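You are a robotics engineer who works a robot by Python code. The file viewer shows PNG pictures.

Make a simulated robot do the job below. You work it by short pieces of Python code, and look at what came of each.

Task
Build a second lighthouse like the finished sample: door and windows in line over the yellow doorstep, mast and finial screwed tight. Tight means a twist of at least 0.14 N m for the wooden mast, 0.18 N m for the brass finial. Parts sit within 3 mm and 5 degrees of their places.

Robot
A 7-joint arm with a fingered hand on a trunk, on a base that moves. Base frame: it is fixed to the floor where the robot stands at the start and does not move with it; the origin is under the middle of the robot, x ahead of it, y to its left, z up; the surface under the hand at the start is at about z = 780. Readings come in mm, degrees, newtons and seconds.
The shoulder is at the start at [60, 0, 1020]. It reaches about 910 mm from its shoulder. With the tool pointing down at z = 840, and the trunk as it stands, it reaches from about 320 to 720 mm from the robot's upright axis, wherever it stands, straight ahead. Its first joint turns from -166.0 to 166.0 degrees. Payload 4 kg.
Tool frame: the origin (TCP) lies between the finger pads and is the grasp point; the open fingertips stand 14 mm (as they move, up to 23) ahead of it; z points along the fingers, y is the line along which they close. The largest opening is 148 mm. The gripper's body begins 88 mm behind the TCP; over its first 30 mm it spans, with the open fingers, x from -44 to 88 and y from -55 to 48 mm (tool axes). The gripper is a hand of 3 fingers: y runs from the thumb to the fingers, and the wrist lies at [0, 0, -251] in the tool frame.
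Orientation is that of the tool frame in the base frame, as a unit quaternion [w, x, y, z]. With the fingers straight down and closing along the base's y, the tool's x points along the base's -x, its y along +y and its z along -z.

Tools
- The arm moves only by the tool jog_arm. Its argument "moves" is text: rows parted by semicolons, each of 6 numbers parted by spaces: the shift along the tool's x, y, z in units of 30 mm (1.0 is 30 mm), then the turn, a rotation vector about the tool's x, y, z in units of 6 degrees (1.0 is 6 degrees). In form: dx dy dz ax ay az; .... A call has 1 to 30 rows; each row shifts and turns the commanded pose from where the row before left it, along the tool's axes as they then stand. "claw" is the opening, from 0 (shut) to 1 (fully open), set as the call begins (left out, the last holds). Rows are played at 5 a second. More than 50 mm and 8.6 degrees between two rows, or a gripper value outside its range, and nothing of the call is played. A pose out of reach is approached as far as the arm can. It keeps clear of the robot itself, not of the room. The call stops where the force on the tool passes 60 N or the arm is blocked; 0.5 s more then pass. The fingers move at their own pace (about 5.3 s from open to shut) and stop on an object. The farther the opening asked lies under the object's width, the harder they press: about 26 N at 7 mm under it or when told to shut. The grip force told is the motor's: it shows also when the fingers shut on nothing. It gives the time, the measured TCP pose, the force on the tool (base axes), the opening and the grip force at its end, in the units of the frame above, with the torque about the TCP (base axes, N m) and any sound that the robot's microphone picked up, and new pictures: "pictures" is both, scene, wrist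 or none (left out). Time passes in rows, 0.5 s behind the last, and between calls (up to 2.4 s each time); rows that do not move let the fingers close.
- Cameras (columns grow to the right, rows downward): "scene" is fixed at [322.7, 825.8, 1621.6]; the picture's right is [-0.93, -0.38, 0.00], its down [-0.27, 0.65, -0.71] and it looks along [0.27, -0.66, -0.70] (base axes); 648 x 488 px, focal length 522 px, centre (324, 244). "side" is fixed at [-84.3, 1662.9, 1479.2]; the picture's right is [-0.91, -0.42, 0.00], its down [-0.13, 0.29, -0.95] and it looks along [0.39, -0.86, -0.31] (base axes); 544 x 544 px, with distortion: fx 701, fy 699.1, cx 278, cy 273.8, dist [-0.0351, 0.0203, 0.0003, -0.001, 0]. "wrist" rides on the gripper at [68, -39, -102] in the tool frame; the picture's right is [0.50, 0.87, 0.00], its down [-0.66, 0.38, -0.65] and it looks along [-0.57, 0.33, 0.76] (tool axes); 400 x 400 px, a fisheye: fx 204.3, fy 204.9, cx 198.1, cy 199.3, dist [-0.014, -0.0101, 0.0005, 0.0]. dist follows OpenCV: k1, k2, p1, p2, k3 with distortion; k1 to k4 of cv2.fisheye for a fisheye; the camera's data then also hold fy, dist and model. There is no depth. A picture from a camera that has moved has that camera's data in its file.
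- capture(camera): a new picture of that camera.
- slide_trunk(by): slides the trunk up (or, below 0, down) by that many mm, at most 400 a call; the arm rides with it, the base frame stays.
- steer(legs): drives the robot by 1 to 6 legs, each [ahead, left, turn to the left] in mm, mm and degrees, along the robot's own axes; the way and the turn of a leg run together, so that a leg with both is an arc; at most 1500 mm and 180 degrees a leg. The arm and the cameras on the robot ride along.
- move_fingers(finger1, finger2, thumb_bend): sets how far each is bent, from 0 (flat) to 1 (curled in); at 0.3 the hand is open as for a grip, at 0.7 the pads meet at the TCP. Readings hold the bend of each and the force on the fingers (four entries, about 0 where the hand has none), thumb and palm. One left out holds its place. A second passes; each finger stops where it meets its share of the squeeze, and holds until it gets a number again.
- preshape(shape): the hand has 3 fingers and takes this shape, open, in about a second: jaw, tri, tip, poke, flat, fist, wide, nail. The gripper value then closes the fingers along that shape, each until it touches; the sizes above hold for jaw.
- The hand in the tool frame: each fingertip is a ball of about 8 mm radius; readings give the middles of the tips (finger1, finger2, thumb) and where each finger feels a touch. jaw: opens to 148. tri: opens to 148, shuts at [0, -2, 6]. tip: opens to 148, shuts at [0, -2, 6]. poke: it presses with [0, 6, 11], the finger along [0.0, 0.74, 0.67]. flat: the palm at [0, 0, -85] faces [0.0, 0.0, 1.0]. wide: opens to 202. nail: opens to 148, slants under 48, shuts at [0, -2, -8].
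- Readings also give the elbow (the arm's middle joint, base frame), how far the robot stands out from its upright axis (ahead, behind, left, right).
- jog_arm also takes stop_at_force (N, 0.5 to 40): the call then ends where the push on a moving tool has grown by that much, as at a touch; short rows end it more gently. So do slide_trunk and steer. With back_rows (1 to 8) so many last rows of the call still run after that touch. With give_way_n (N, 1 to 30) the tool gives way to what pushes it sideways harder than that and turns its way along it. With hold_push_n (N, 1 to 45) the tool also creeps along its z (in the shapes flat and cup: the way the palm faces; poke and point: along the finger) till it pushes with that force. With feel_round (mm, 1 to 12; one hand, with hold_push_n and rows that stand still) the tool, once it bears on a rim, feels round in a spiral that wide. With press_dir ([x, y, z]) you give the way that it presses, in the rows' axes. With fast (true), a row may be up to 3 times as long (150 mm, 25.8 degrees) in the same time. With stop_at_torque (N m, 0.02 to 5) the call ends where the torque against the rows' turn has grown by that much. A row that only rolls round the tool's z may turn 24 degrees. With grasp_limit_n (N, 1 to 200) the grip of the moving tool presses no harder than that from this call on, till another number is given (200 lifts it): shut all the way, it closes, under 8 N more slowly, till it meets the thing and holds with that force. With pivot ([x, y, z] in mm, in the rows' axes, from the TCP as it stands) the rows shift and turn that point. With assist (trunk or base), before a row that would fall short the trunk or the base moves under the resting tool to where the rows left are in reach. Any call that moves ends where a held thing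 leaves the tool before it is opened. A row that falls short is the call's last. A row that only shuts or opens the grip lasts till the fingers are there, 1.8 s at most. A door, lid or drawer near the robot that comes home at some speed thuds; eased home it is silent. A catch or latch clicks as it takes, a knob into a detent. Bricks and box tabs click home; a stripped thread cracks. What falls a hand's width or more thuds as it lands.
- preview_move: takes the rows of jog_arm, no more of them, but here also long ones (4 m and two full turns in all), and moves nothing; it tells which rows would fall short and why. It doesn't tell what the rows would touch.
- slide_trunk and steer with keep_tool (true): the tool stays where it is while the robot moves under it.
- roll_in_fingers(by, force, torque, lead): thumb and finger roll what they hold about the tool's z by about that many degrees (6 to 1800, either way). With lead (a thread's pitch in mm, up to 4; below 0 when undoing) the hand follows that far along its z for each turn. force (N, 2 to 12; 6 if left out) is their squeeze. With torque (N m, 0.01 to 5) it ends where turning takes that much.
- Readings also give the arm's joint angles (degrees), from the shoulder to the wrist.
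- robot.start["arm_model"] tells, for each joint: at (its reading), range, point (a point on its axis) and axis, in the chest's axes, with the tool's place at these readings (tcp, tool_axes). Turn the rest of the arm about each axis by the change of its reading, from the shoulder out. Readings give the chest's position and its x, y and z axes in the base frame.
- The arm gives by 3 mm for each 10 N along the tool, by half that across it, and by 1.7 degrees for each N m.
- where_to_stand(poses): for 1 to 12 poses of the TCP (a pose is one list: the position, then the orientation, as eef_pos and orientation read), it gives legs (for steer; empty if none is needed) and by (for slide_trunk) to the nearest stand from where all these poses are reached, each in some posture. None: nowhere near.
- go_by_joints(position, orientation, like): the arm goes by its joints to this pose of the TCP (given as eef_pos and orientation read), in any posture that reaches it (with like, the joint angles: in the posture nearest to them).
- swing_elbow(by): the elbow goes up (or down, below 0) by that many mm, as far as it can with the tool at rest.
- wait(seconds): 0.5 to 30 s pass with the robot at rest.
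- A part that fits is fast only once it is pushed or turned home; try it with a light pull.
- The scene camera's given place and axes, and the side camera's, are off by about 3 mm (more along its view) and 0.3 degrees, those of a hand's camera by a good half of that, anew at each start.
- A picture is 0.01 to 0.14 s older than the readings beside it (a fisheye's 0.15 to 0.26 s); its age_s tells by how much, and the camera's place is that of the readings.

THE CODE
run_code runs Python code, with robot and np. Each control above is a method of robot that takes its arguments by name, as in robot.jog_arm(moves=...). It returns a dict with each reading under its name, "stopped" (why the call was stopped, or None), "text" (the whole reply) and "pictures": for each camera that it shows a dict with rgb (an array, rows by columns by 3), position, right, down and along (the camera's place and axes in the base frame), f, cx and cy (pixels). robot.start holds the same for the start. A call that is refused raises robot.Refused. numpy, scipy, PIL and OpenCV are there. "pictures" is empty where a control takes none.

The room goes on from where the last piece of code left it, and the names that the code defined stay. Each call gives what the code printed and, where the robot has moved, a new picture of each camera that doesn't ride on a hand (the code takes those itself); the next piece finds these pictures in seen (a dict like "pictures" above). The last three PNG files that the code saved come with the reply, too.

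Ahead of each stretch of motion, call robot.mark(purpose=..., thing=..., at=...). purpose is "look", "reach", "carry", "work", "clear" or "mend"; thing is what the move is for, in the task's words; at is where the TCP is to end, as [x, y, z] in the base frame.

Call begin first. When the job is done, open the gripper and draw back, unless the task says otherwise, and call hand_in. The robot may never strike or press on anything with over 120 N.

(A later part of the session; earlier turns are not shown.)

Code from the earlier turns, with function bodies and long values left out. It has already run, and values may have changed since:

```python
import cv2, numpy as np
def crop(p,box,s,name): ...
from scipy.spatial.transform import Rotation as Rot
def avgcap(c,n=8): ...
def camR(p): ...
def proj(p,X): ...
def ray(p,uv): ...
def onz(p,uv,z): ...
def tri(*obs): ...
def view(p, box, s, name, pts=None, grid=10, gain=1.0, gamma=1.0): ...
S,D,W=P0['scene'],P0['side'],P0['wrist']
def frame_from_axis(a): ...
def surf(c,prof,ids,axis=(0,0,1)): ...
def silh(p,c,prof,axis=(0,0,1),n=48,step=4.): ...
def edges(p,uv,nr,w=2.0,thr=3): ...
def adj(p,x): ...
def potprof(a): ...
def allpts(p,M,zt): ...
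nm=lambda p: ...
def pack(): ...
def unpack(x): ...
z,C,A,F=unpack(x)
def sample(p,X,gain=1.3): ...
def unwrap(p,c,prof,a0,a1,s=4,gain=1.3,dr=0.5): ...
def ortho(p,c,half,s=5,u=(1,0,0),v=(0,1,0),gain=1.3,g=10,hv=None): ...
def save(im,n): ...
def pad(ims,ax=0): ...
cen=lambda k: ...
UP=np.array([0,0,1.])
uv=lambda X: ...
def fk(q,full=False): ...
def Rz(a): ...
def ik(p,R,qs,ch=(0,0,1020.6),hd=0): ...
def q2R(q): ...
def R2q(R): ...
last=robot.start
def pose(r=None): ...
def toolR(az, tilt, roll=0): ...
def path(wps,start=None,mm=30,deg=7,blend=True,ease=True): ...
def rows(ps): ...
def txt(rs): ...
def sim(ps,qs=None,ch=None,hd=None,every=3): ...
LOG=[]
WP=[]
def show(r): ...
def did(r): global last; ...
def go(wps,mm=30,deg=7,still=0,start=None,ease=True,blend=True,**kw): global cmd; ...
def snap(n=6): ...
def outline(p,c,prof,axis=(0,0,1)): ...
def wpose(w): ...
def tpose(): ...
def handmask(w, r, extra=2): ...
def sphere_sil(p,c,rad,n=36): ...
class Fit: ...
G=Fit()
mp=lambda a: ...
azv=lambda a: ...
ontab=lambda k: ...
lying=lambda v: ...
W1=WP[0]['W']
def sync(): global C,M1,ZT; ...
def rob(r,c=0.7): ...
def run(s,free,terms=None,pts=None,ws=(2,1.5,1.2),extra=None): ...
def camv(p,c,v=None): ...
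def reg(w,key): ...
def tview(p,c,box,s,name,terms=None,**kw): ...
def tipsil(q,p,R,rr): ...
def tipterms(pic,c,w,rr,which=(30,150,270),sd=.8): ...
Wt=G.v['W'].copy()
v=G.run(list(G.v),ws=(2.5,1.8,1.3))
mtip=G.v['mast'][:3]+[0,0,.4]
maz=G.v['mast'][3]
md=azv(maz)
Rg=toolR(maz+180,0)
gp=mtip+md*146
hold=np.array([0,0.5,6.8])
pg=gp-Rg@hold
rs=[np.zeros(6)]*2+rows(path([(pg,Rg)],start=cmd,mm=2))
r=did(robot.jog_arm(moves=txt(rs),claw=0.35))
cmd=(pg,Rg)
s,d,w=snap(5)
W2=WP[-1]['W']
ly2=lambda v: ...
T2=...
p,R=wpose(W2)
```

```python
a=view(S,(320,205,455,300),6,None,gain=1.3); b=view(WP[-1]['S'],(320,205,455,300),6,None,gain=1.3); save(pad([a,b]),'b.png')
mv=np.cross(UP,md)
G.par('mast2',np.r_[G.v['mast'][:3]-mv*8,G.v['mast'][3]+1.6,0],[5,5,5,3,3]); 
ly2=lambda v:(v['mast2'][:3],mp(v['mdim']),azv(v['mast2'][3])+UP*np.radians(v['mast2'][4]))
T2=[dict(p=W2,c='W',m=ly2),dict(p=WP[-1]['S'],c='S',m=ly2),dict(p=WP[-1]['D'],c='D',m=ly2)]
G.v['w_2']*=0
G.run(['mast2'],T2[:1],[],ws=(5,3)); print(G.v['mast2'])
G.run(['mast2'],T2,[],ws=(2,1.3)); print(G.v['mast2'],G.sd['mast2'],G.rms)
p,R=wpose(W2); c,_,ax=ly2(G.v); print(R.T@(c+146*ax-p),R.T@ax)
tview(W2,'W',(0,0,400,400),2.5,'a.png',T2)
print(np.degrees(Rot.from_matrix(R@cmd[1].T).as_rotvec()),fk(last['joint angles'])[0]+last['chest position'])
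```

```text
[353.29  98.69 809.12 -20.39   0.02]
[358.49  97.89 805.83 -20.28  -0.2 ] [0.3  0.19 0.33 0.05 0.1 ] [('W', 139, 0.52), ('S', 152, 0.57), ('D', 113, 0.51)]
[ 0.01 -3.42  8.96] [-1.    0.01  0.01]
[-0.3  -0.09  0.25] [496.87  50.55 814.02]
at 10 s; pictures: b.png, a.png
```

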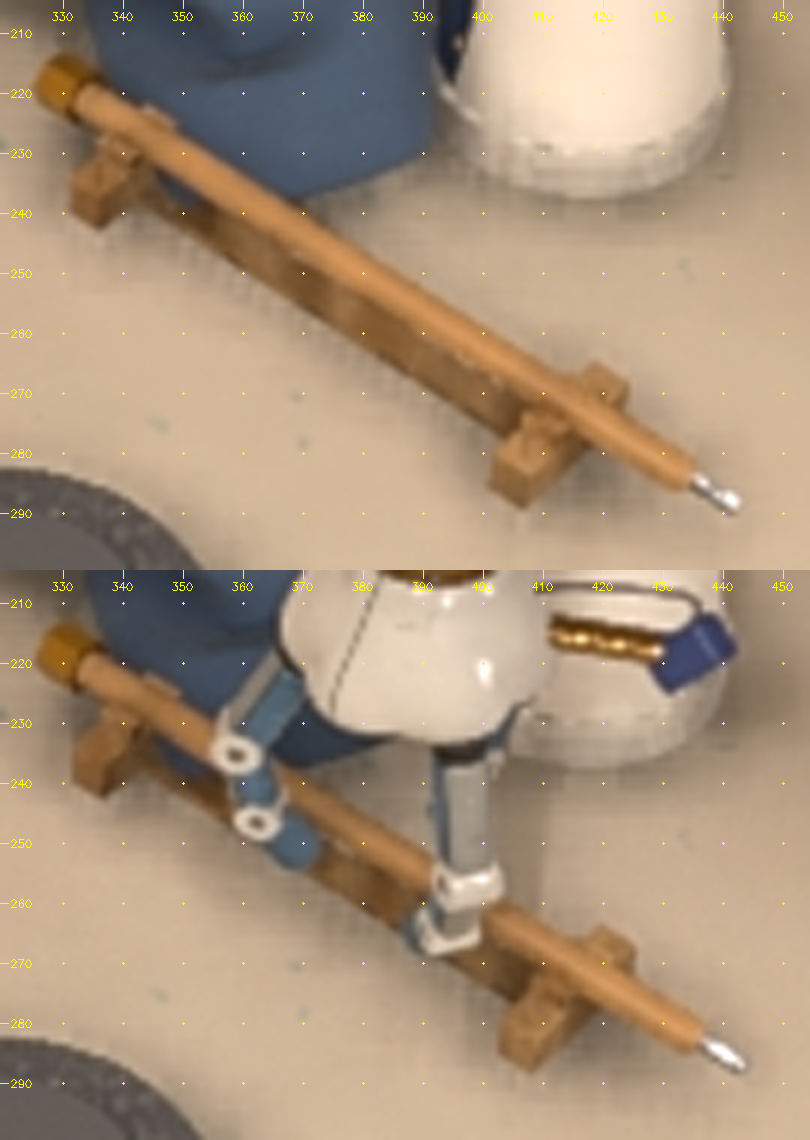

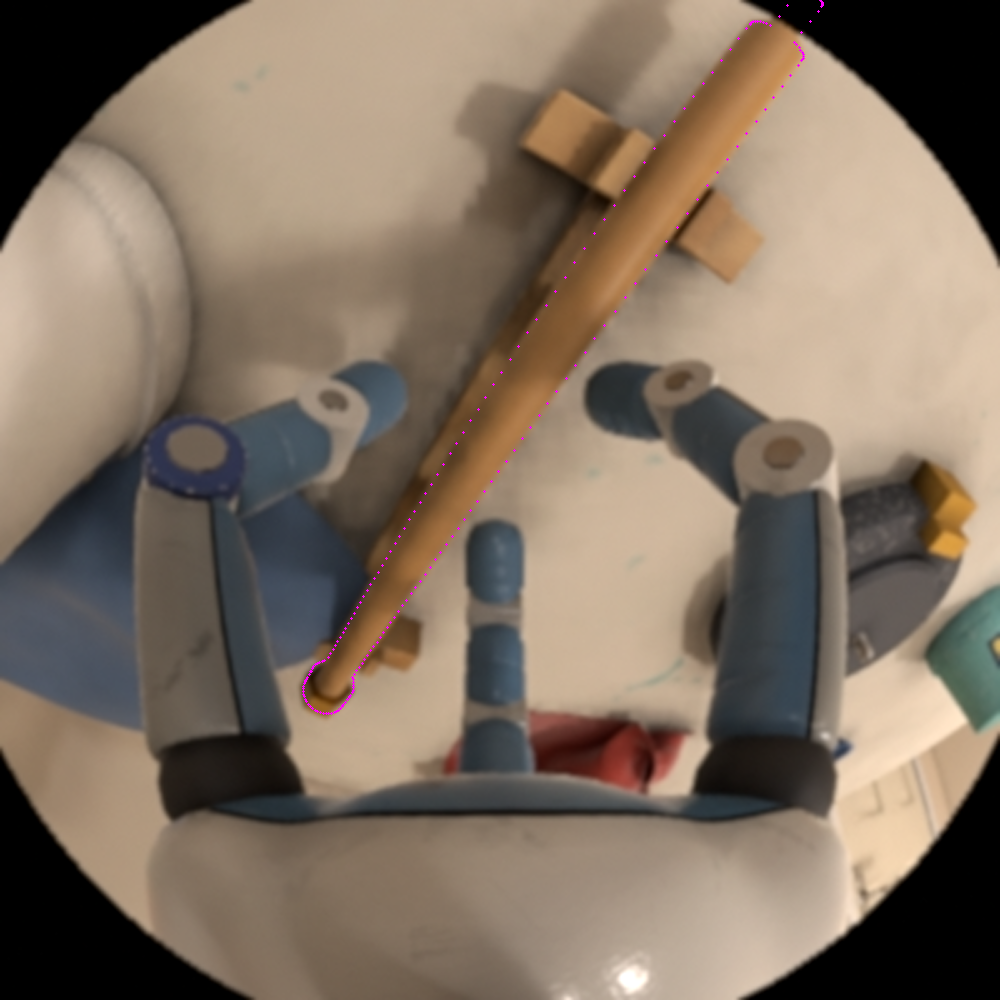

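```python
pg=cmd[0]+Rg@np.array([0,-3.5,2.0]); Rg=toolR(-20.5+180,0)
robot.mark(purpose='reach',thing='wooden mast',at=[float(v) for v in pg])
r=go([(pg,Rg)]); p,R=tpose(); h=R.T@(c+146*ax-p); print(h)
if abs(h[2]-6.8)<1.2 and abs(h[1])<2:
    r=did(robot.move_fingers(finger1=0.59,finger2=0.59,thumb_bend=0.8)); print(r['text'])
s,d,w=snap(3)
view(w,(0,0,400,400),2.5,'a.png',[outline(w,*ly2(G.v))],grid=0,gain=1.2)
```

```text
stop: None | t 10.2 pos [495.4, 48.1, 810.6] q [0.001, 0.178, 0.984, 0.0] F [0.6, 0.6, 0.1] T [0.03, 0.03, -0.01] open 52.3 grip 0.2
  bend [0.56, 0.56, 0.56] ff [0.1, 0.0, 0.1, 0.1, 0.0, 0.0] tips [[28.6, 16.9, 6.8], [-29.3, 17.2, 5.6], [-0.8, -34.3, 6.2]] J [-13.0, 31.3, -8.3, 109.8, 6.9, 39.2, -68.9] chest [0.1, -0.3, 1020.6]
   {"joints allow a turn about the tool's z of": [290.0, -160.0]}
  err [ 0.8 -0.2 -0.5] [-0.02 -0.11 -0.01]
[-0.11 -0.16  6.28]
stop: None | t 11.4 pos [494.7, 46.4, 812.5] q [-0.001, 0.178, 0.984, 0.0] F [-1.4, -1.0, 2.1] T [0.02, 0.0, -0.01] open 19.9 grip 17.5
  bend [0.57, 0.57, 0.71] ff [8.6, 8.6, 0.0, 0.0, 18.5, 0.0] tips [[24.7, 19.1, 7.7], [-25.3, 18.9, 7.5], [-0.4, -5.1, 5.3]] J [-13.0, 31.3, -8.4, 109.8, 6.8, 39.4, -68.9] chest [-0.1, -0.4, 1020.6]
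   {'mean force': [-0.21, -0.13, 0.18], 'touch': [[24.8, 13.5, 5.2], [-24.8, 12.8, 6.1], [0.0, -0.6, 5.1]]}
time_s: 11.4
eef_pos: [494.7, 46.4, 812.5]
orientation: [-0.001, 0.178, 0.984, 0.0]
ft_force: [-1.4, -1.0, 2.1]
mean force: [-0.21, -0.13, 0.18]
torque: [0.02, 0.0, -0.01]
opening: 19.9
finger_force: 17.5
shape: fingers
bend: [0.57, 0.57, 0.71]
finger forces: [8.6, 8.6, 0.0, 0.0, 18.5, 0.0]
fingertips: [[24.7, 19.1, 7.7], [-25.3, 18.9, 7.5], [-0.4, -5.1, 5.3]]
touch: [[24.8, 13.5, 5.2], [-24.8, 12.8, 6.1], [0.0, -0.6, 5.1]]
joint angles: [-13.0, 31.3, -8.4, 109.8, 6.8, 39.4, -68.9]
elbow: [260.7, 42.8, 1290.0]
trunk travel left (down, up): [-455.0, 135.0]
robot x, y, heading: [-0.1, 2.0, 0.2]
stands out: [564.0, 285.0, 328.0, 261.0]
chest position: [-0.1, -0.4, 1020.6]
chest axes: [[1.0, -0.0001, 0.0001], [0.0001, 1.0, 0.0], [-0.0001, 0.0, 1.0]]
at 11 s; pictures: scene, side, a.png
```

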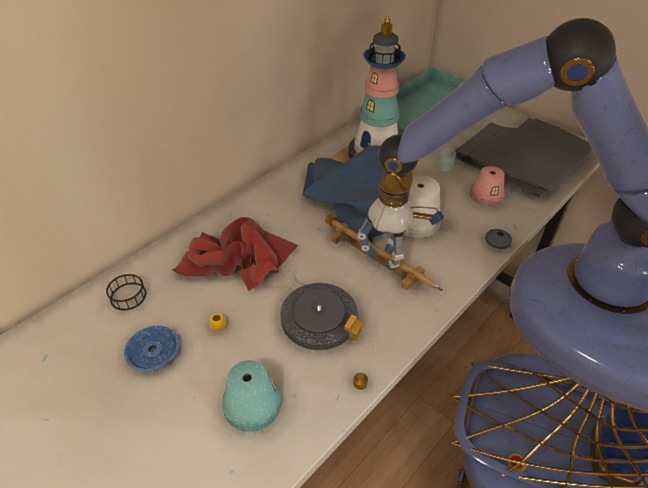

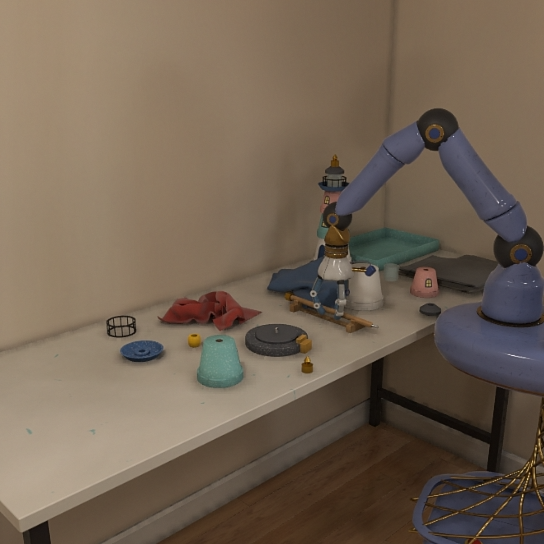

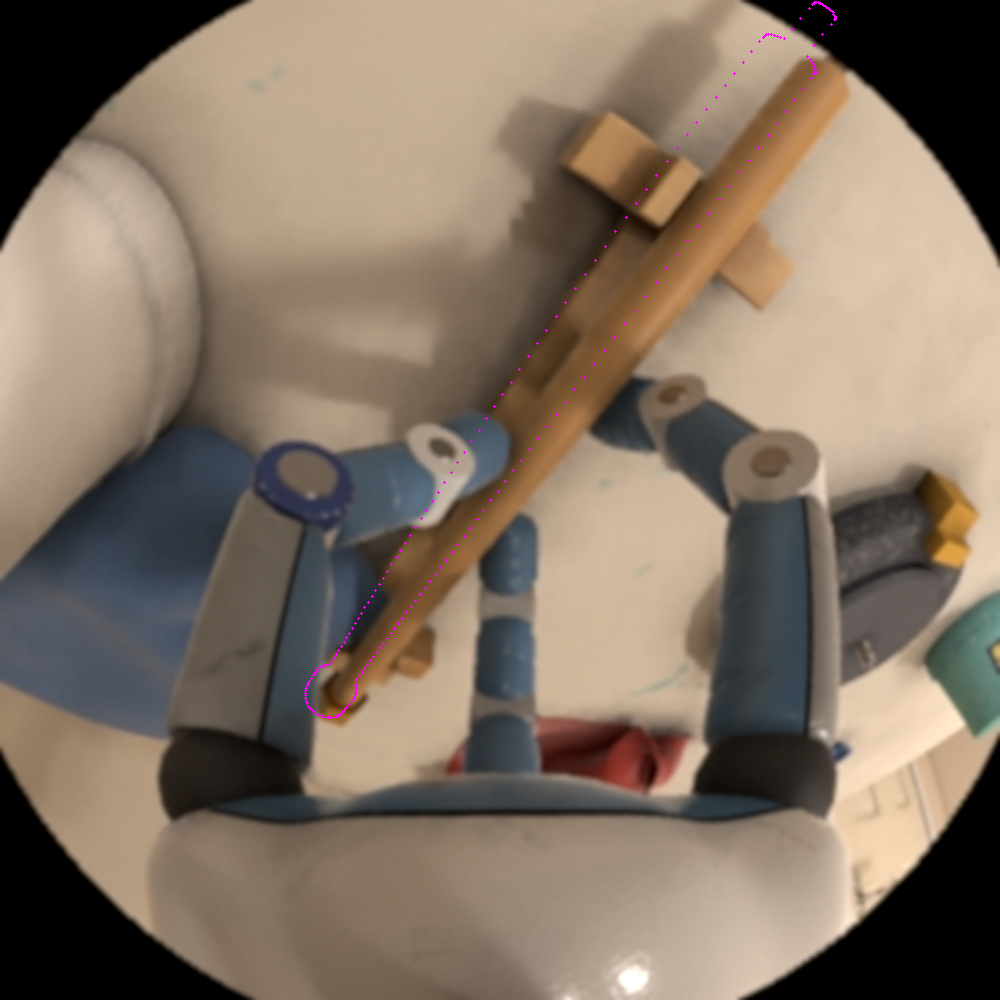

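```python
BC=np.array([*G.v['base'][:2],807.]); fer_t=np.array([-169,6.3,5.4])
R1=toolR(105,90); p1=np.array([*BC[:2],836])-R1@fer_t
ps=path([(pg+UP*70,Rg),(p1+UP*25,R1),(p1,R1)],start=cmd,deg=6); print(len(ps),min((p+R@fer_t)[2] for p,R in ps[3:]),[(p+R@fer_t).round() for p,R in ps[::3]])
print(robot.preview_move(moves=txt(rows(ps)))['text'])
```

```text
23 836.0 [array([655.,  -5., 806.]), array([655.,  -5., 876.]), array([648.,  -4., 877.]), array([641.,  29., 874.]), array([631.,  84., 869.]), array([616., 148., 864.]), array([596., 208., 861.]), array([572., 247., 850.])]
every row is in reach
fingertips at the last pose, as now bent (base frame): [[584.0, 252.0, 1029.0], [584.0, 252.0, 979.0], [561.0, 244.0, 1004.0]]
at 11 s; pictures: scene, side
```

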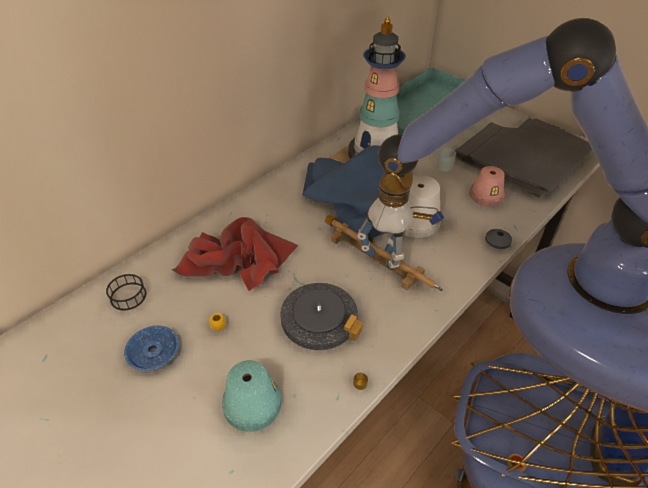

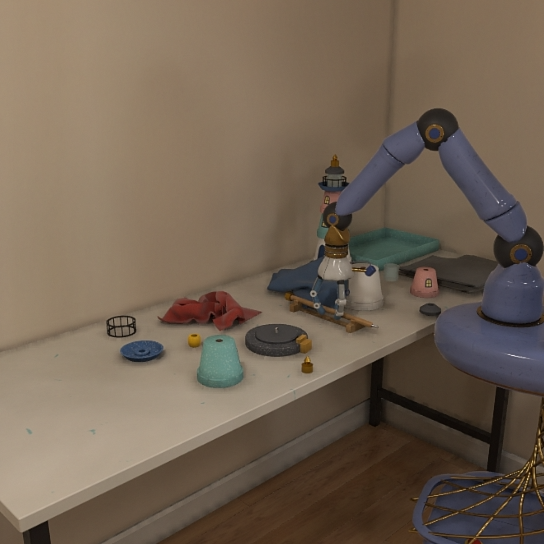

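```python
robot.mark(purpose='carry',thing='wooden mast',at=[float(v) for v in p1-UP*20])
r=go([(pg+UP*70,Rg),(p1+UP*25,R1),(p1,R1)],deg=6,mm=26)
def snap(n=5):
    o={'S':avgcap('scene',3),'D':avgcap('side',3),'W':avgcap('wrist',n),'r':last}; WP.append(o)
    o['W']['mask']=handmask(o['W'],last); reg(o['W'],'w_%d'%(len(WP)+10)); return o
o=snap(); p,R=wpose(o['W']); print(p,cmd[0])
G.par('mu',np.r_[p+R@fer_t,np.degrees(R[:2,0])],[5,5,5,3,3])
def upm(key):
    def m(v):
        ax=np.r_[np.radians(v[key][3:5]),1]; ax/=np.linalg.norm(ax); return v[key][:3]+ax*v['mdim'][5],mp(v['mdim']),-ax
    return m
T3=[dict(p=o[c],c=c,m=upm('mu')) for c in 'SDW']+[dict(p=o['W'],c='W',m=ontab(k)) for k in('base','teal','fin','bead','saucer')]
tview(o['W'],'W',(0,0,400,400),2.5,'a.png',T3)
save(pad([tview(o['S'],'S',(270,150,370,355),5,None,T3),tview(o['D'],'D',(235,165,325,365),5,None,T3)],1),'b.png')
```

```text
stop: None | t 16.2 pos [567.5, 240.2, 1003.0] q [0.561, -0.432, -0.56, -0.431] F [-0.4, 0.1, -0.2] T [-0.01, 0.02, 0.03] open 19.0 grip 20.4
  bend [0.58, 0.58, 0.7] ff [10.6, 10.2, 0.1, 0.0, 20.8, 0.0] tips [[25.2, 17.3, 5.8], [-25.0, 17.0, 5.7], [0.9, -7.6, 6.4]] J [5.7, 56.0, 9.3, 73.6, 74.4, 97.1, -39.1] chest [0.2, -0.3, 1020.5]
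   {'touch': [[24.6, 12.6, 6.2], [-24.8, 11.6, 5.8], [0.5, -2.8, 5.4]], "joints allow a turn about the tool's z of": [210.0, -190.0]}
  err [ 0.2 -0.3 -2. ] [-0.01  0.11 -0.18]
[ 566.03  239.96 1002.99] [ 567.26  240.46 1005.  ]
at 16 s; pictures: scene, side, a.png, b.png
```

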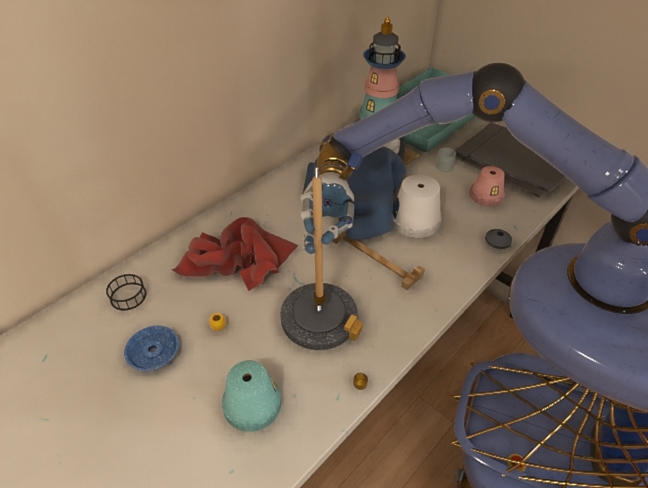

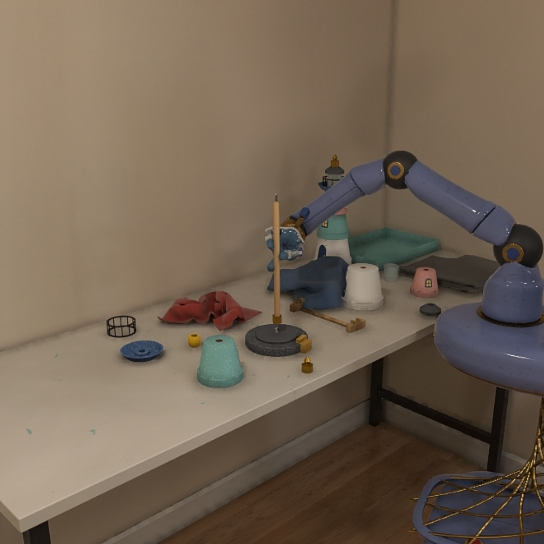

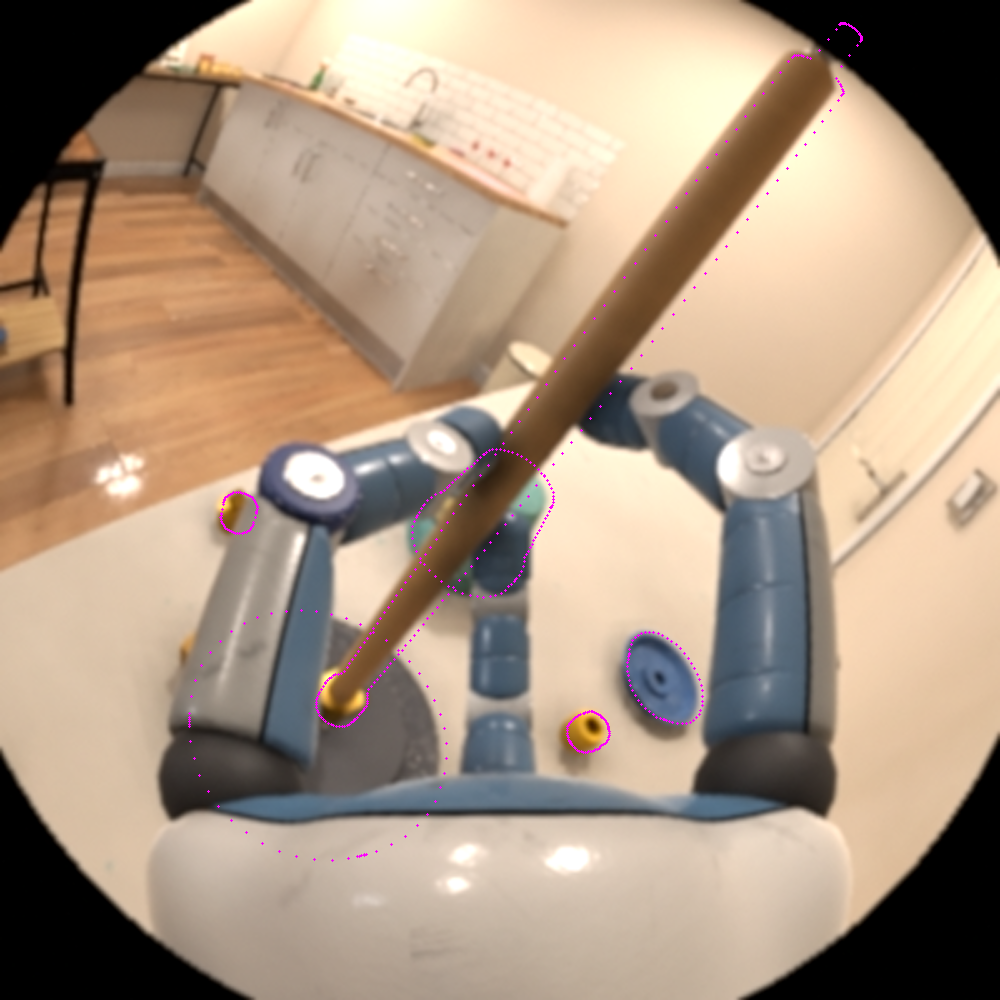

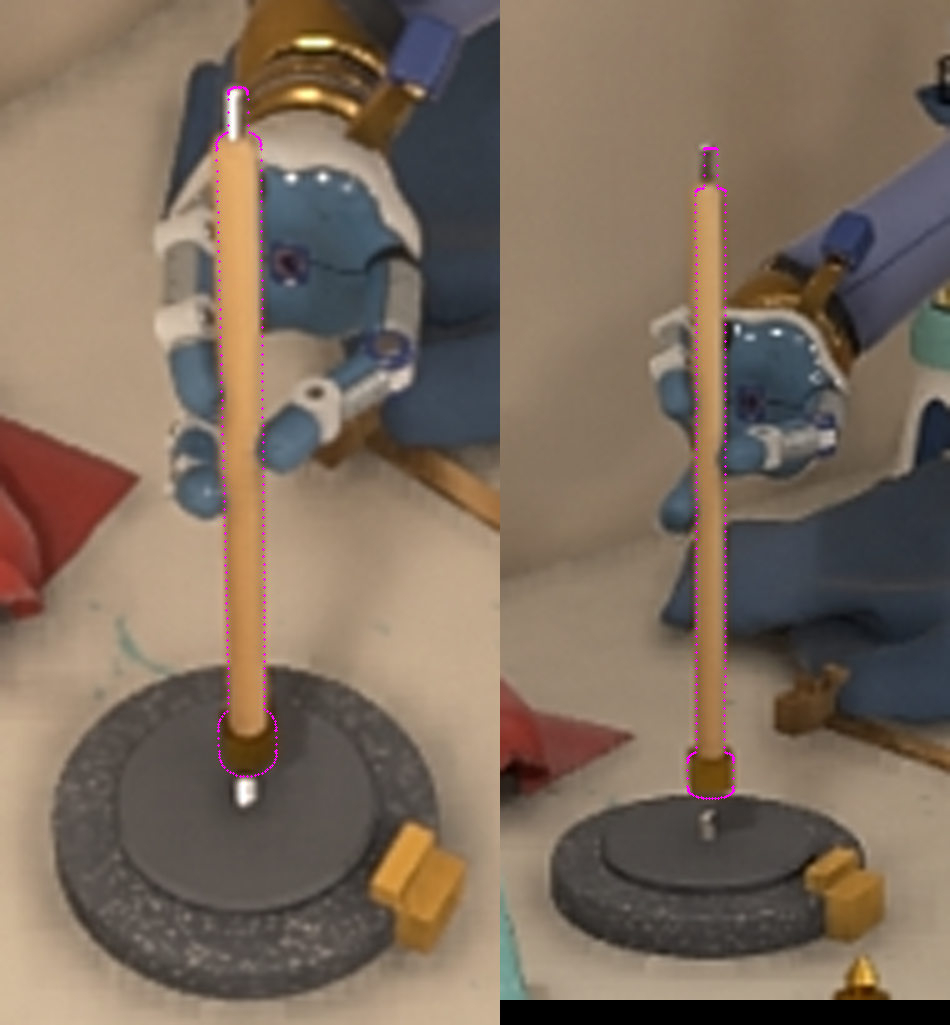

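```python
G.par('disc',[50,28],[2,2]); discm=lambda v:([*v['base'][:2],v['zt'][0]+v['disc'][1]],[(v['disc'][0],0),(v['disc'][0],.01)],(0,0,1))
T3+=[dict(p=o['W'],c='W',m=discm,thr=1),dict(p=S,c='S',m=discm,thr=1),dict(p=W,c='W',m=discm,thr=1)]
G.pr['zt']=(np.array([780.]),np.array([1.]))
G.run(['mu'],T3[:3],[],ws=(4,2.5)); 
G.terms+=T3
G.terms+=[dict(p=W2,c='W',m=ontab(k)) for k in ('white','base','teal')]
fr=[k for k in G.v if not k.startswith('w_') and k!='mast2']+['w_0','w_1','w_2',o['W']['key']]
v=G.run(fr,ws=(3,1.8,1.3)); print(G.cost,G.rms[-14:])
for k in fr: print(k,v[k],G.sd[k][:5])
sync()
tview(o['W'],'W',(60,150,310,340),5,'a.png',T3)
save(pad([tview(o['S'],'S',(295,280,345,325),12,None,T3,gain=1.6),tview(o['D'],'D',(252,300,302,345),12,None,T3,gain=1.6)],1),'b.png')
```

```text
185.04669194432466 [('S', 163, 0.37), ('D', 173, 0.36), ('W', 105, 0.26), ('W', 9, 0.19), ('W', 19, 0.52), ('W', 16, 0.64), ('W', 37, 0.6), ('W', 30, 0.4), ('W', 6, 0.5), ('S', 32, 0.42), ('W', 22, 0.41), ('W', 23, 0.59), ('W', 22, 0.39), ('W', 40, 0.32)]
S [ 1.6   2.3   0.45  0.3   0.09 -0.  ] [1.21 1.27 1.47 0.07 0.06]
D [-0.4   0.41 -1.75  0.18  0.09  0.11] [1.99 1.8  2.72 0.06 0.06]
W [-1.08 -0.37  0.66  0.01 -0.37  0.19] [0.39 0.42 0.47 0.08 0.07]
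zt [779.39] [0.56]
white [ 470.14 -105.17   59.     19.73   55.69   42.33  104.5 ] [0.34 0.32 0.22 1.38 0.42]
teal [606.82 461.97  50.25  16.78  46.93  32.61  87.21] [0.58 0.81 0.23 1.09 0.56]
pink [ 329.33 -260.08   40.37   10.67   39.15   26.81   72.3 ] [0.38 0.65 0.41 2.55 0.85]
base [570.72 247.11  75.09  20.39] [0.48 0.56 0.25 0.42]
saucer [829.72 437.16  39.55  49.76  13.96] [0.92 0.88 0.79 0.24 0.57]
bead [745.99 339.84  15.06  26.04] [0.73 0.73 0.25 0.62]
roof [ 276.7  -105.59   29.41   10.69   14.87   25.94] [0.36 0.39 0.19 0.6  0.98]
fin [446.33 352.84  12.42  14.84] [0.48 0.71 0.22 0.64]
glass [ 453.83 -341.97   22.5    44.15] [0.59 0.87 0.32 0.84]
mast [359.59 104.67 805.94 -21.16] [0.48 0.38 0.55 0.08]
mdim [  2.95  18.81   6.75 297.15  10.76 313.99] [0.1  0.49 0.05 0.89 0.2 ]
tiprad [8.78 0.5  0.12] [0.19 0.21 0.28]
mu [569.56 245.73 835.24   0.04   0.74] [0.48 0.86 0.77 0.08 0.17]
disc [49.07 28.83] [0.34 0.59]
w_0 [-0.04  0.15  0.29  0.08 -0.02  0.05] [0.37 0.36 0.38 0.07 0.07]
w_1 [-0.81 -0.18 -0.56 -0.06  0.07 -0.01] [0.37 0.35 0.34 0.08 0.07]
w_2 [ 0.18  0.2   0.22  0.05 -0.04 -0.03] [0.45 0.39 0.4  0.09 0.08]
w_15 [ 0.59 -0.2   0.08 -0.06 -0.13  0.05] [0.43 0.45 0.42 0.08 0.08]
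at 16 s; pictures: a.png, b.png
```

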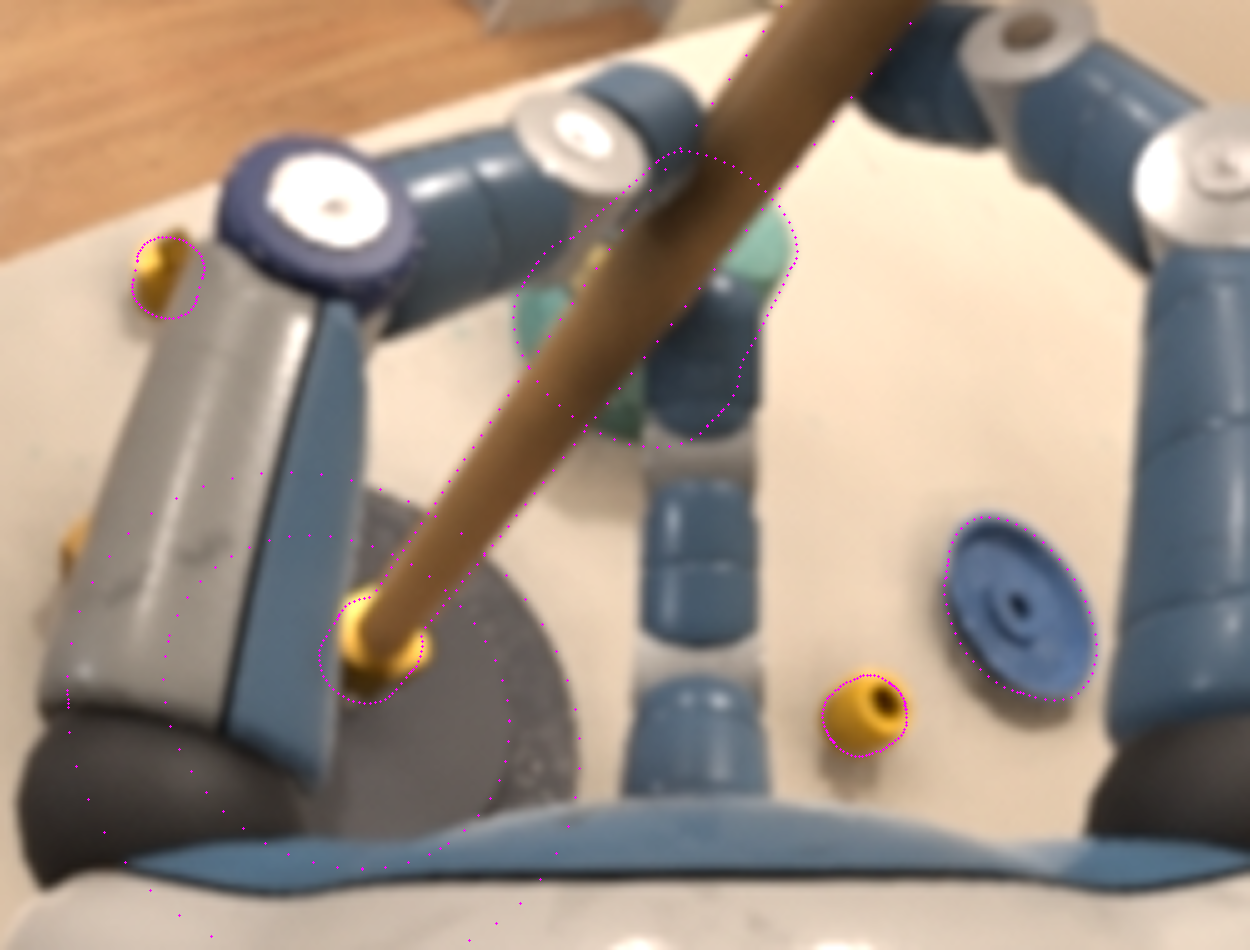

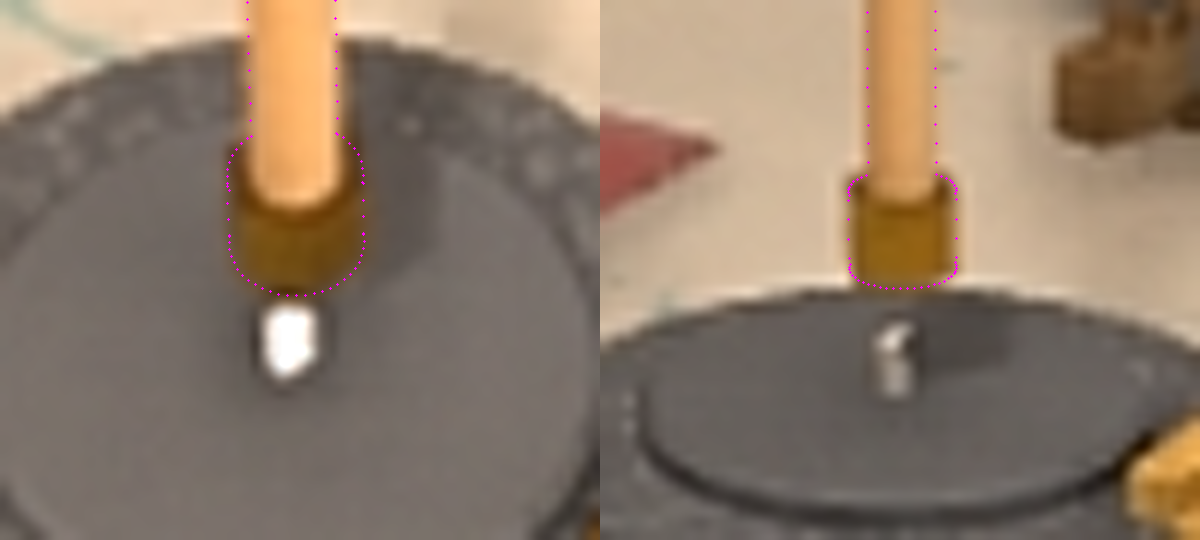

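```python
m=o['W']['mask']; m[235:305,130:178]=0
G.v['mu']+=np.array([-.7,2.6,0,.1,-.5,])
G.terms.append(dict(p=o['W'],c='W',m=upm('mu'),sd=.5,sel=lambda ids,u,nr:ids[:,0]>3.5))
v=G.run(fr,ws=(2,1.3)); print(G.cost,G.rms[-15:])
for k in ['S','D','W','zt','base','mu','mdim','disc',o['W']['key']]: print(k,v[k],G.sd[k][:5])
sync()
tview(o['W'],'W',(100,210,260,330),7,'a.png',T3)
print('stud',tri((camv(S,'S'),(318.3,304.3)),(camv(D,'D'),(276.2,326.8))))
sp=[(3,0),(3,14)]; sc_=[*v['base'][:2],v['zt'][0]+v['disc'][1]]
ims=[]
for p_,c_,hw in((S,'S',12),(D,'D',12),(WP[1]['W'],'W',12),(WP[3]['W'],'W',12)):
    q=camv(p_,c_); u=proj(q,np.array(sc_)+[0,0,7])[0].round().astype(int); ims.append(view(q,(u[0]-hw,u[1]-hw,u[0]+hw,u[1]+hw),14,None,[outline(q,sc_,sp)],grid=0,gain=1.5))
save(pad(ims,1),'b.png')
```

```text
197.49119351194375 [('S', 162, 0.39), ('D', 167, 0.36), ('W', 140, 0.33), ('W', 12, 0.31), ('W', 22, 0.63), ('W', 15, 0.43), ('W', 40, 0.61), ('W', 31, 0.37), ('W', 7, 0.55), ('S', 31, 0.34), ('W', 21, 0.38), ('W', 22, 0.61), ('W', 22, 0.39), ('W', 40, 0.32), ('W', 22, 0.49)]
S [ 1.18  2.17 -0.3   0.32  0.08  0.01] [1.2  1.27 1.46 0.07 0.06]
D [-0.93  0.32 -2.87  0.19  0.08  0.13] [1.99 1.79 2.69 0.06 0.06]
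W [-1.33 -0.43  0.69 -0.   -0.4   0.19] [0.38 0.41 0.46 0.08 0.07]
zt [779.18] [0.55]
base [570.79 247.27  75.16  20.31] [0.48 0.55 0.25 0.42]
mu [569.22 247.64 836.36   0.05   0.62] [0.46 0.62 0.7  0.08 0.17]
mdim [  2.94  19.09   6.81 296.93  10.98 314.09] [0.1  0.51 0.05 0.86 0.16]
disc [49.03 28.76] [0.35 0.6 ]
w_15 [ 0.32 -0.36 -0.07 -0.06 -0.14  0.04] [0.42 0.45 0.41 0.08 0.08]
stud (array([570.5, 247.8, 822.4]), [array([ 0.2, -0. ]), array([-0.1,  0. ])])
at 16 s; pictures: a.png, b.png
```

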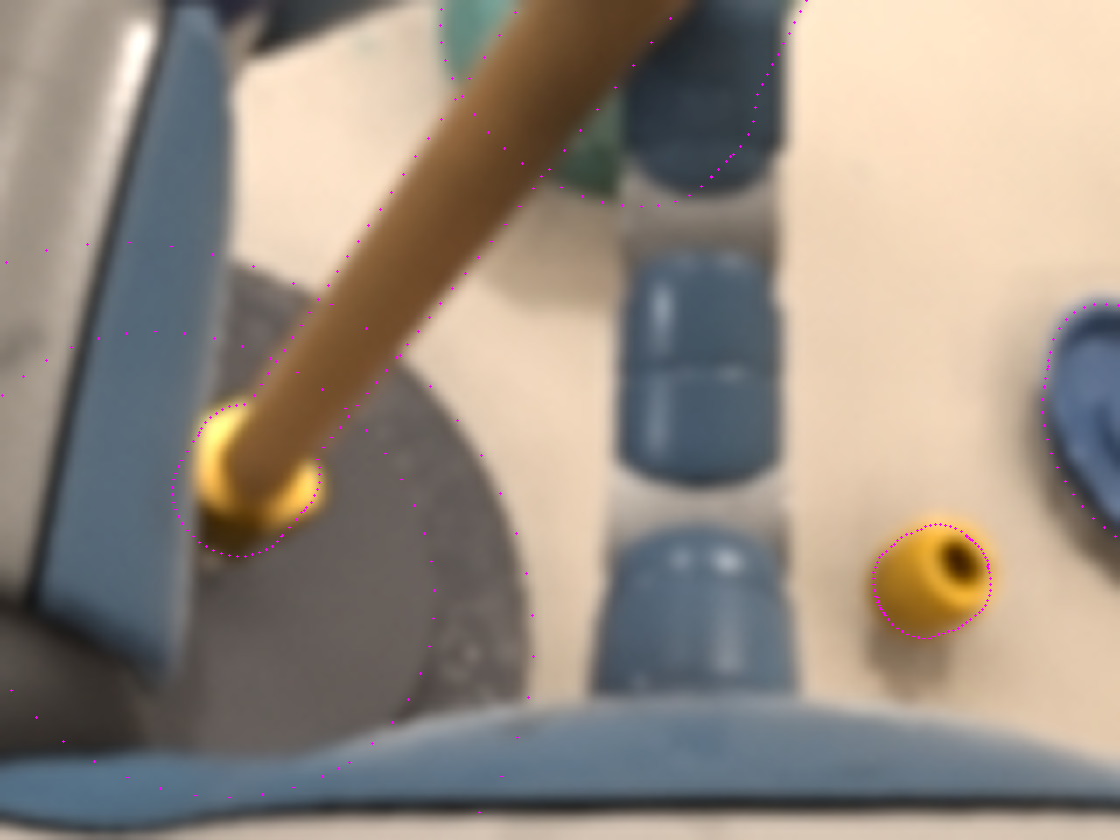

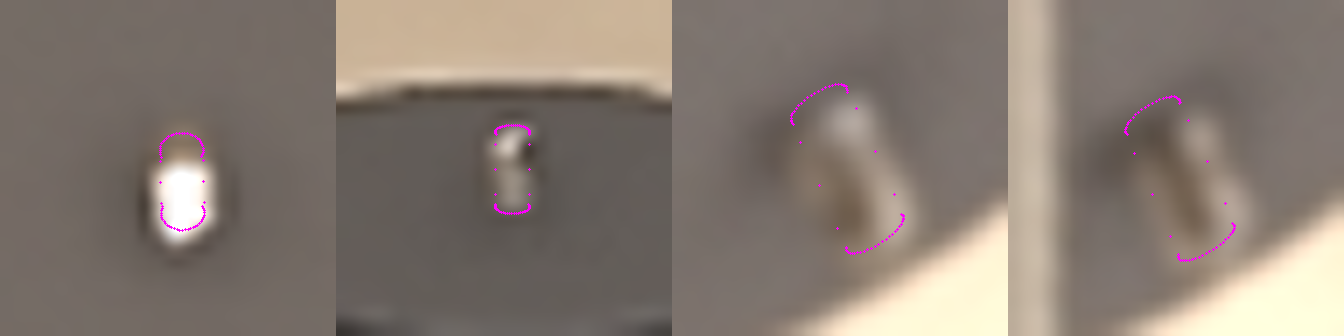

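```python
p,R=wpose(o['W']); fer_t=R.T@(np.array([569.1,248.0,836.4])-p); ax_t=R.T@np.array([0.001,np.radians(.5),1])
BC=np.array([570.7,247.4,808.])
dR=Rot.from_rotvec([np.radians(.5),0,0]).as_matrix()
def aim(pt,target,dR=np.eye(3)):
    # commanded pose that takes the tool-fixed point pt to target, keeping the present tracking offset
    p,R=tpose(); Rn=dR@R; return (cmd[0]+(np.array(target)-Rn@pt)-p, dR@cmd[1])
def where(pt): p,R=tpose(); return p+R@pt
g=aim(fer_t,[*BC[:2],825],dR)
robot.mark(purpose='carry',thing='wooden mast',at=[float(x) for x in g[0]-UP*10])
go([g],mm=8); f=where(fer_t); print(f,np.degrees(tpose()[1]@ax_t))
if np.linalg.norm(f[:2]-BC[:2])<1.5:
    r=go([aim(fer_t,[*BC[:2],823]),aim(fer_t,[*BC[:2],806])],mm=1.5,ease=False,stop_at_force=3); print(r['text'][:300]); print(where(fer_t))
o=snap(2)
save(pad([view(o['S'],(295,280,345,325),12,None,gain=1.6),view(o['D'],(252,300,302,345),12,None,gain=1.6)],1),'b.png')
```

```text
stop: None | t 17.1 pos [567.8, 237.9, 992.8] q [0.563, -0.426, -0.56, -0.434] F [-0.9, -0.4, -0.7] T [0.01, -0.01, 0.0] open 19.0 grip 20.9
  bend [0.58, 0.58, 0.7] ff [10.6, 10.2, 0.0, 0.0, 20.8, 0.1] tips [[25.2, 17.3, 5.8], [-25.0, 17.0, 5.7], [0.9, -7.6, 6.4]] J [5.9, 57.7, 9.4, 72.9, 74.2, 97.4, -40.4] chest [0.1, -0.3, 1020.5]
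   {'touch': [[25.2, 12.1, 6.6], [-25.1, 12.2, 6.1], [0.3, -2.1, 6.3]], "joints allow a turn about the tool's z of": [210.0, -130.0]}
  err [-1.1 -0.5 -0.7] [ 0.16 -0.2   0.11]
[571.09 248.54 827.14] [-0.19 -0.22 57.3 ]
stop: stopped in row 4: the force on the tool changed by as much as was asked; the commanded pose now lies on the row's line, as far along as the tool got | t 18.3 pos [568.7, 237.2, 991.3] q [0.563, -0.426, -0.561, -0.433] F [0.1, 0.0, 1.1] T [0.01, 0.0, -0.01] open 19.1 grip 21.5
  bend [0.58, 0.58, 0.7] ff [10.9, 10.5, 0.1, 0.0, 21.5, 0.1] tips [[25.2, 17.3, 5.8], [-23.2, 17.4, 6.2], [0.9, -7.6, 6.4]] J [6.0, 57.9, 9.4, 72.8, 74.1, 97.5, -40.5] chest [0.1, -0.4, 1020.5]
   {'touch': [[25.2, 10.2, 5.8], [-24.0, 10.8, 7.3], [0.6, -2.1, 6.4]], "joints allow a turn about the tool's z of": [210.0, -130.0], 'stopped in row 4': "the force on the tool changed by as much as was asked; the commanded pose now lies on the row's line, as far along as the tool got"}
time_s: 18.3
eef_pos: [568.7, 237.2, 991.3]
orientation: [0.563, -0.426, -0.561, -0.433]
ft_force: [0.1, 0.0, 1.1]
torque: [0.01, 0.0, -0.01]
opening: 19.1
finger_force: 21.5
shape: fingers
bend: [0.58, 0.58, 0.7]
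finger forces: [10.9, 10.5, 0.1, 0.0, 21.5, 0.1]
fingertips: [[25.2, 17.3, 5.8], [-23.
[572.85 247.28 825.83]
at 18 s; pictures: scene, side, b.png
```

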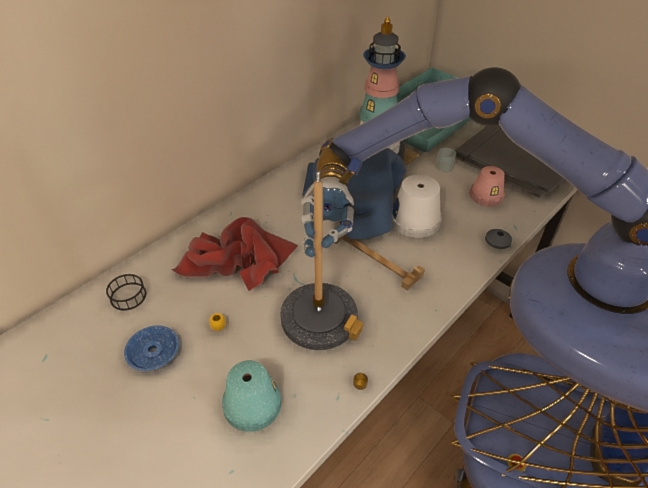

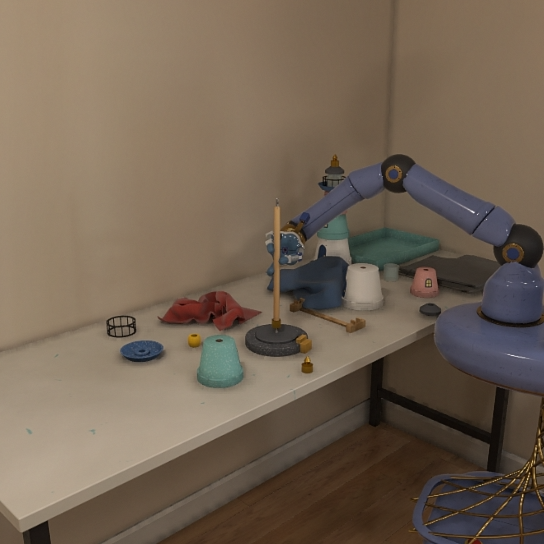

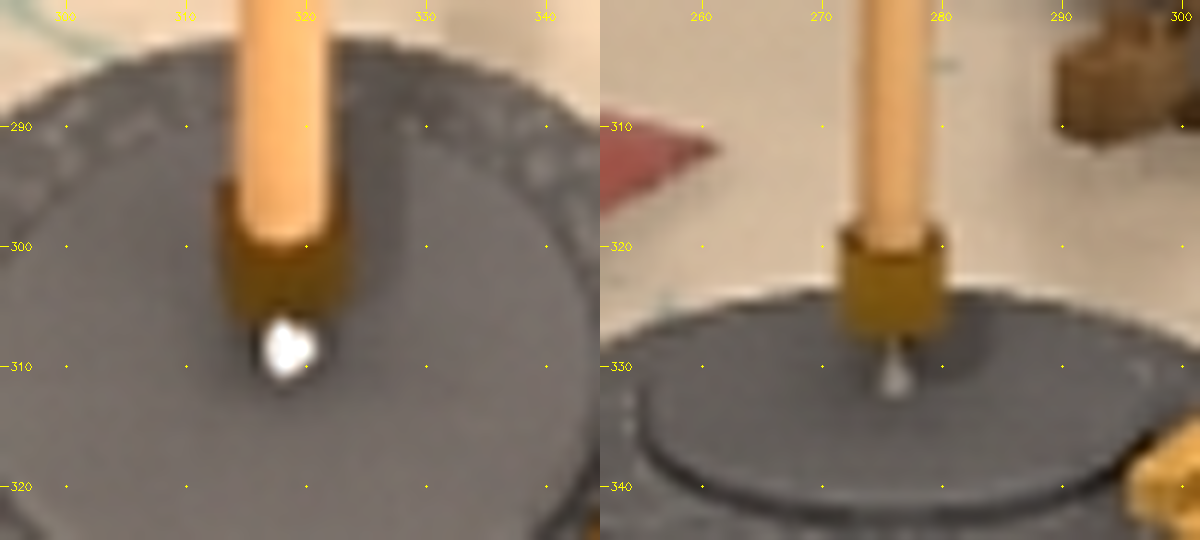

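```python
def fitmast(o,init=None,unmask=True):
    p,R=wpose(o['W'])
    G.par('mv',np.r_[p+R@fer_t,np.degrees((R@ax_t)[:2])] if init is None else init,[5,5,5,3,3])
    if unmask: o['W']['mask'][235:305,130:178]=0
    T=[dict(p=o[c],c=c,m=upm('mv')) for c in 'SDW']+[dict(p=o[c],c=c,m=upm('mv'),sd=.5,sel=lambda ids,u,nr:ids[:,0]>3.5) for c in 'SDW']+[dict(p=o['W'],c='W',m=ontab(k)) for k in('base','teal','fin','bead','saucer')]
    G.run(['mv',o['W']['key']],T,[],ws=(2.5,1.8,1.3)); print('mast',G.v['mv'],'cam',G.v[o['W']['key']],'pred',G.pr['mv'][0]); return T
T=fitmast(WP[-2]); o=snap(5); T=fitmast(o)
for i in range(3):
    r=robot.capture(camera='wrist'); print(r.get('eef_pos'),r.get('ft_force'),r['pictures']['wrist']['position'],list(r))
for L in LOG[-3:]:
    a,b=fk(L['joint angles']); print(a+L['chest position']+b@fer_t, np.array(L['eef_pos'])+q2R(L['orientation'])@fer_t)
tview(o['W'],'W',(100,210,260,330),7,'a.png',T)
save(pad([tview(o['S'],'S',(295,280,345,325),12,None,T,gain=1.6),tview(o['D'],'D',(252,300,302,345),12,None,T,gain=1.6)],1),'b.png')
```

```text
mast [569.14 247.61 836.15   0.07   0.61] cam [ 0.29 -0.28 -0.05 -0.06 -0.13  0.03] pred [569.1  248.   836.4    0.06   0.5 ]
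mast [572.21 245.49 824.24  -0.35  -0.14] cam [-0.82  0.47 -0.15  0.1   0.18  0.1 ] pred [572.85 247.28 825.83  -0.22  -0.3 ]
None None [ 557.8  127.5 1058.8] ['stopped', 'text', 'taken', 'pictures']
None None [ 557.8  127.5 1058.8] ['stopped', 'text', 'taken', 'pictures']
None None [ 557.8  127.5 1058.8] ['stopped', 'text', 'taken', 'pictures']
[570.55 247.82 837.86] [570.16 248.52 836.42]
[572.13 247.65 826.75] [571.34 248.21 826.35]
[572.18 246.55 825.38] [572.26 247.18 824.83]
at 18 s; pictures: a.png, b.png
```

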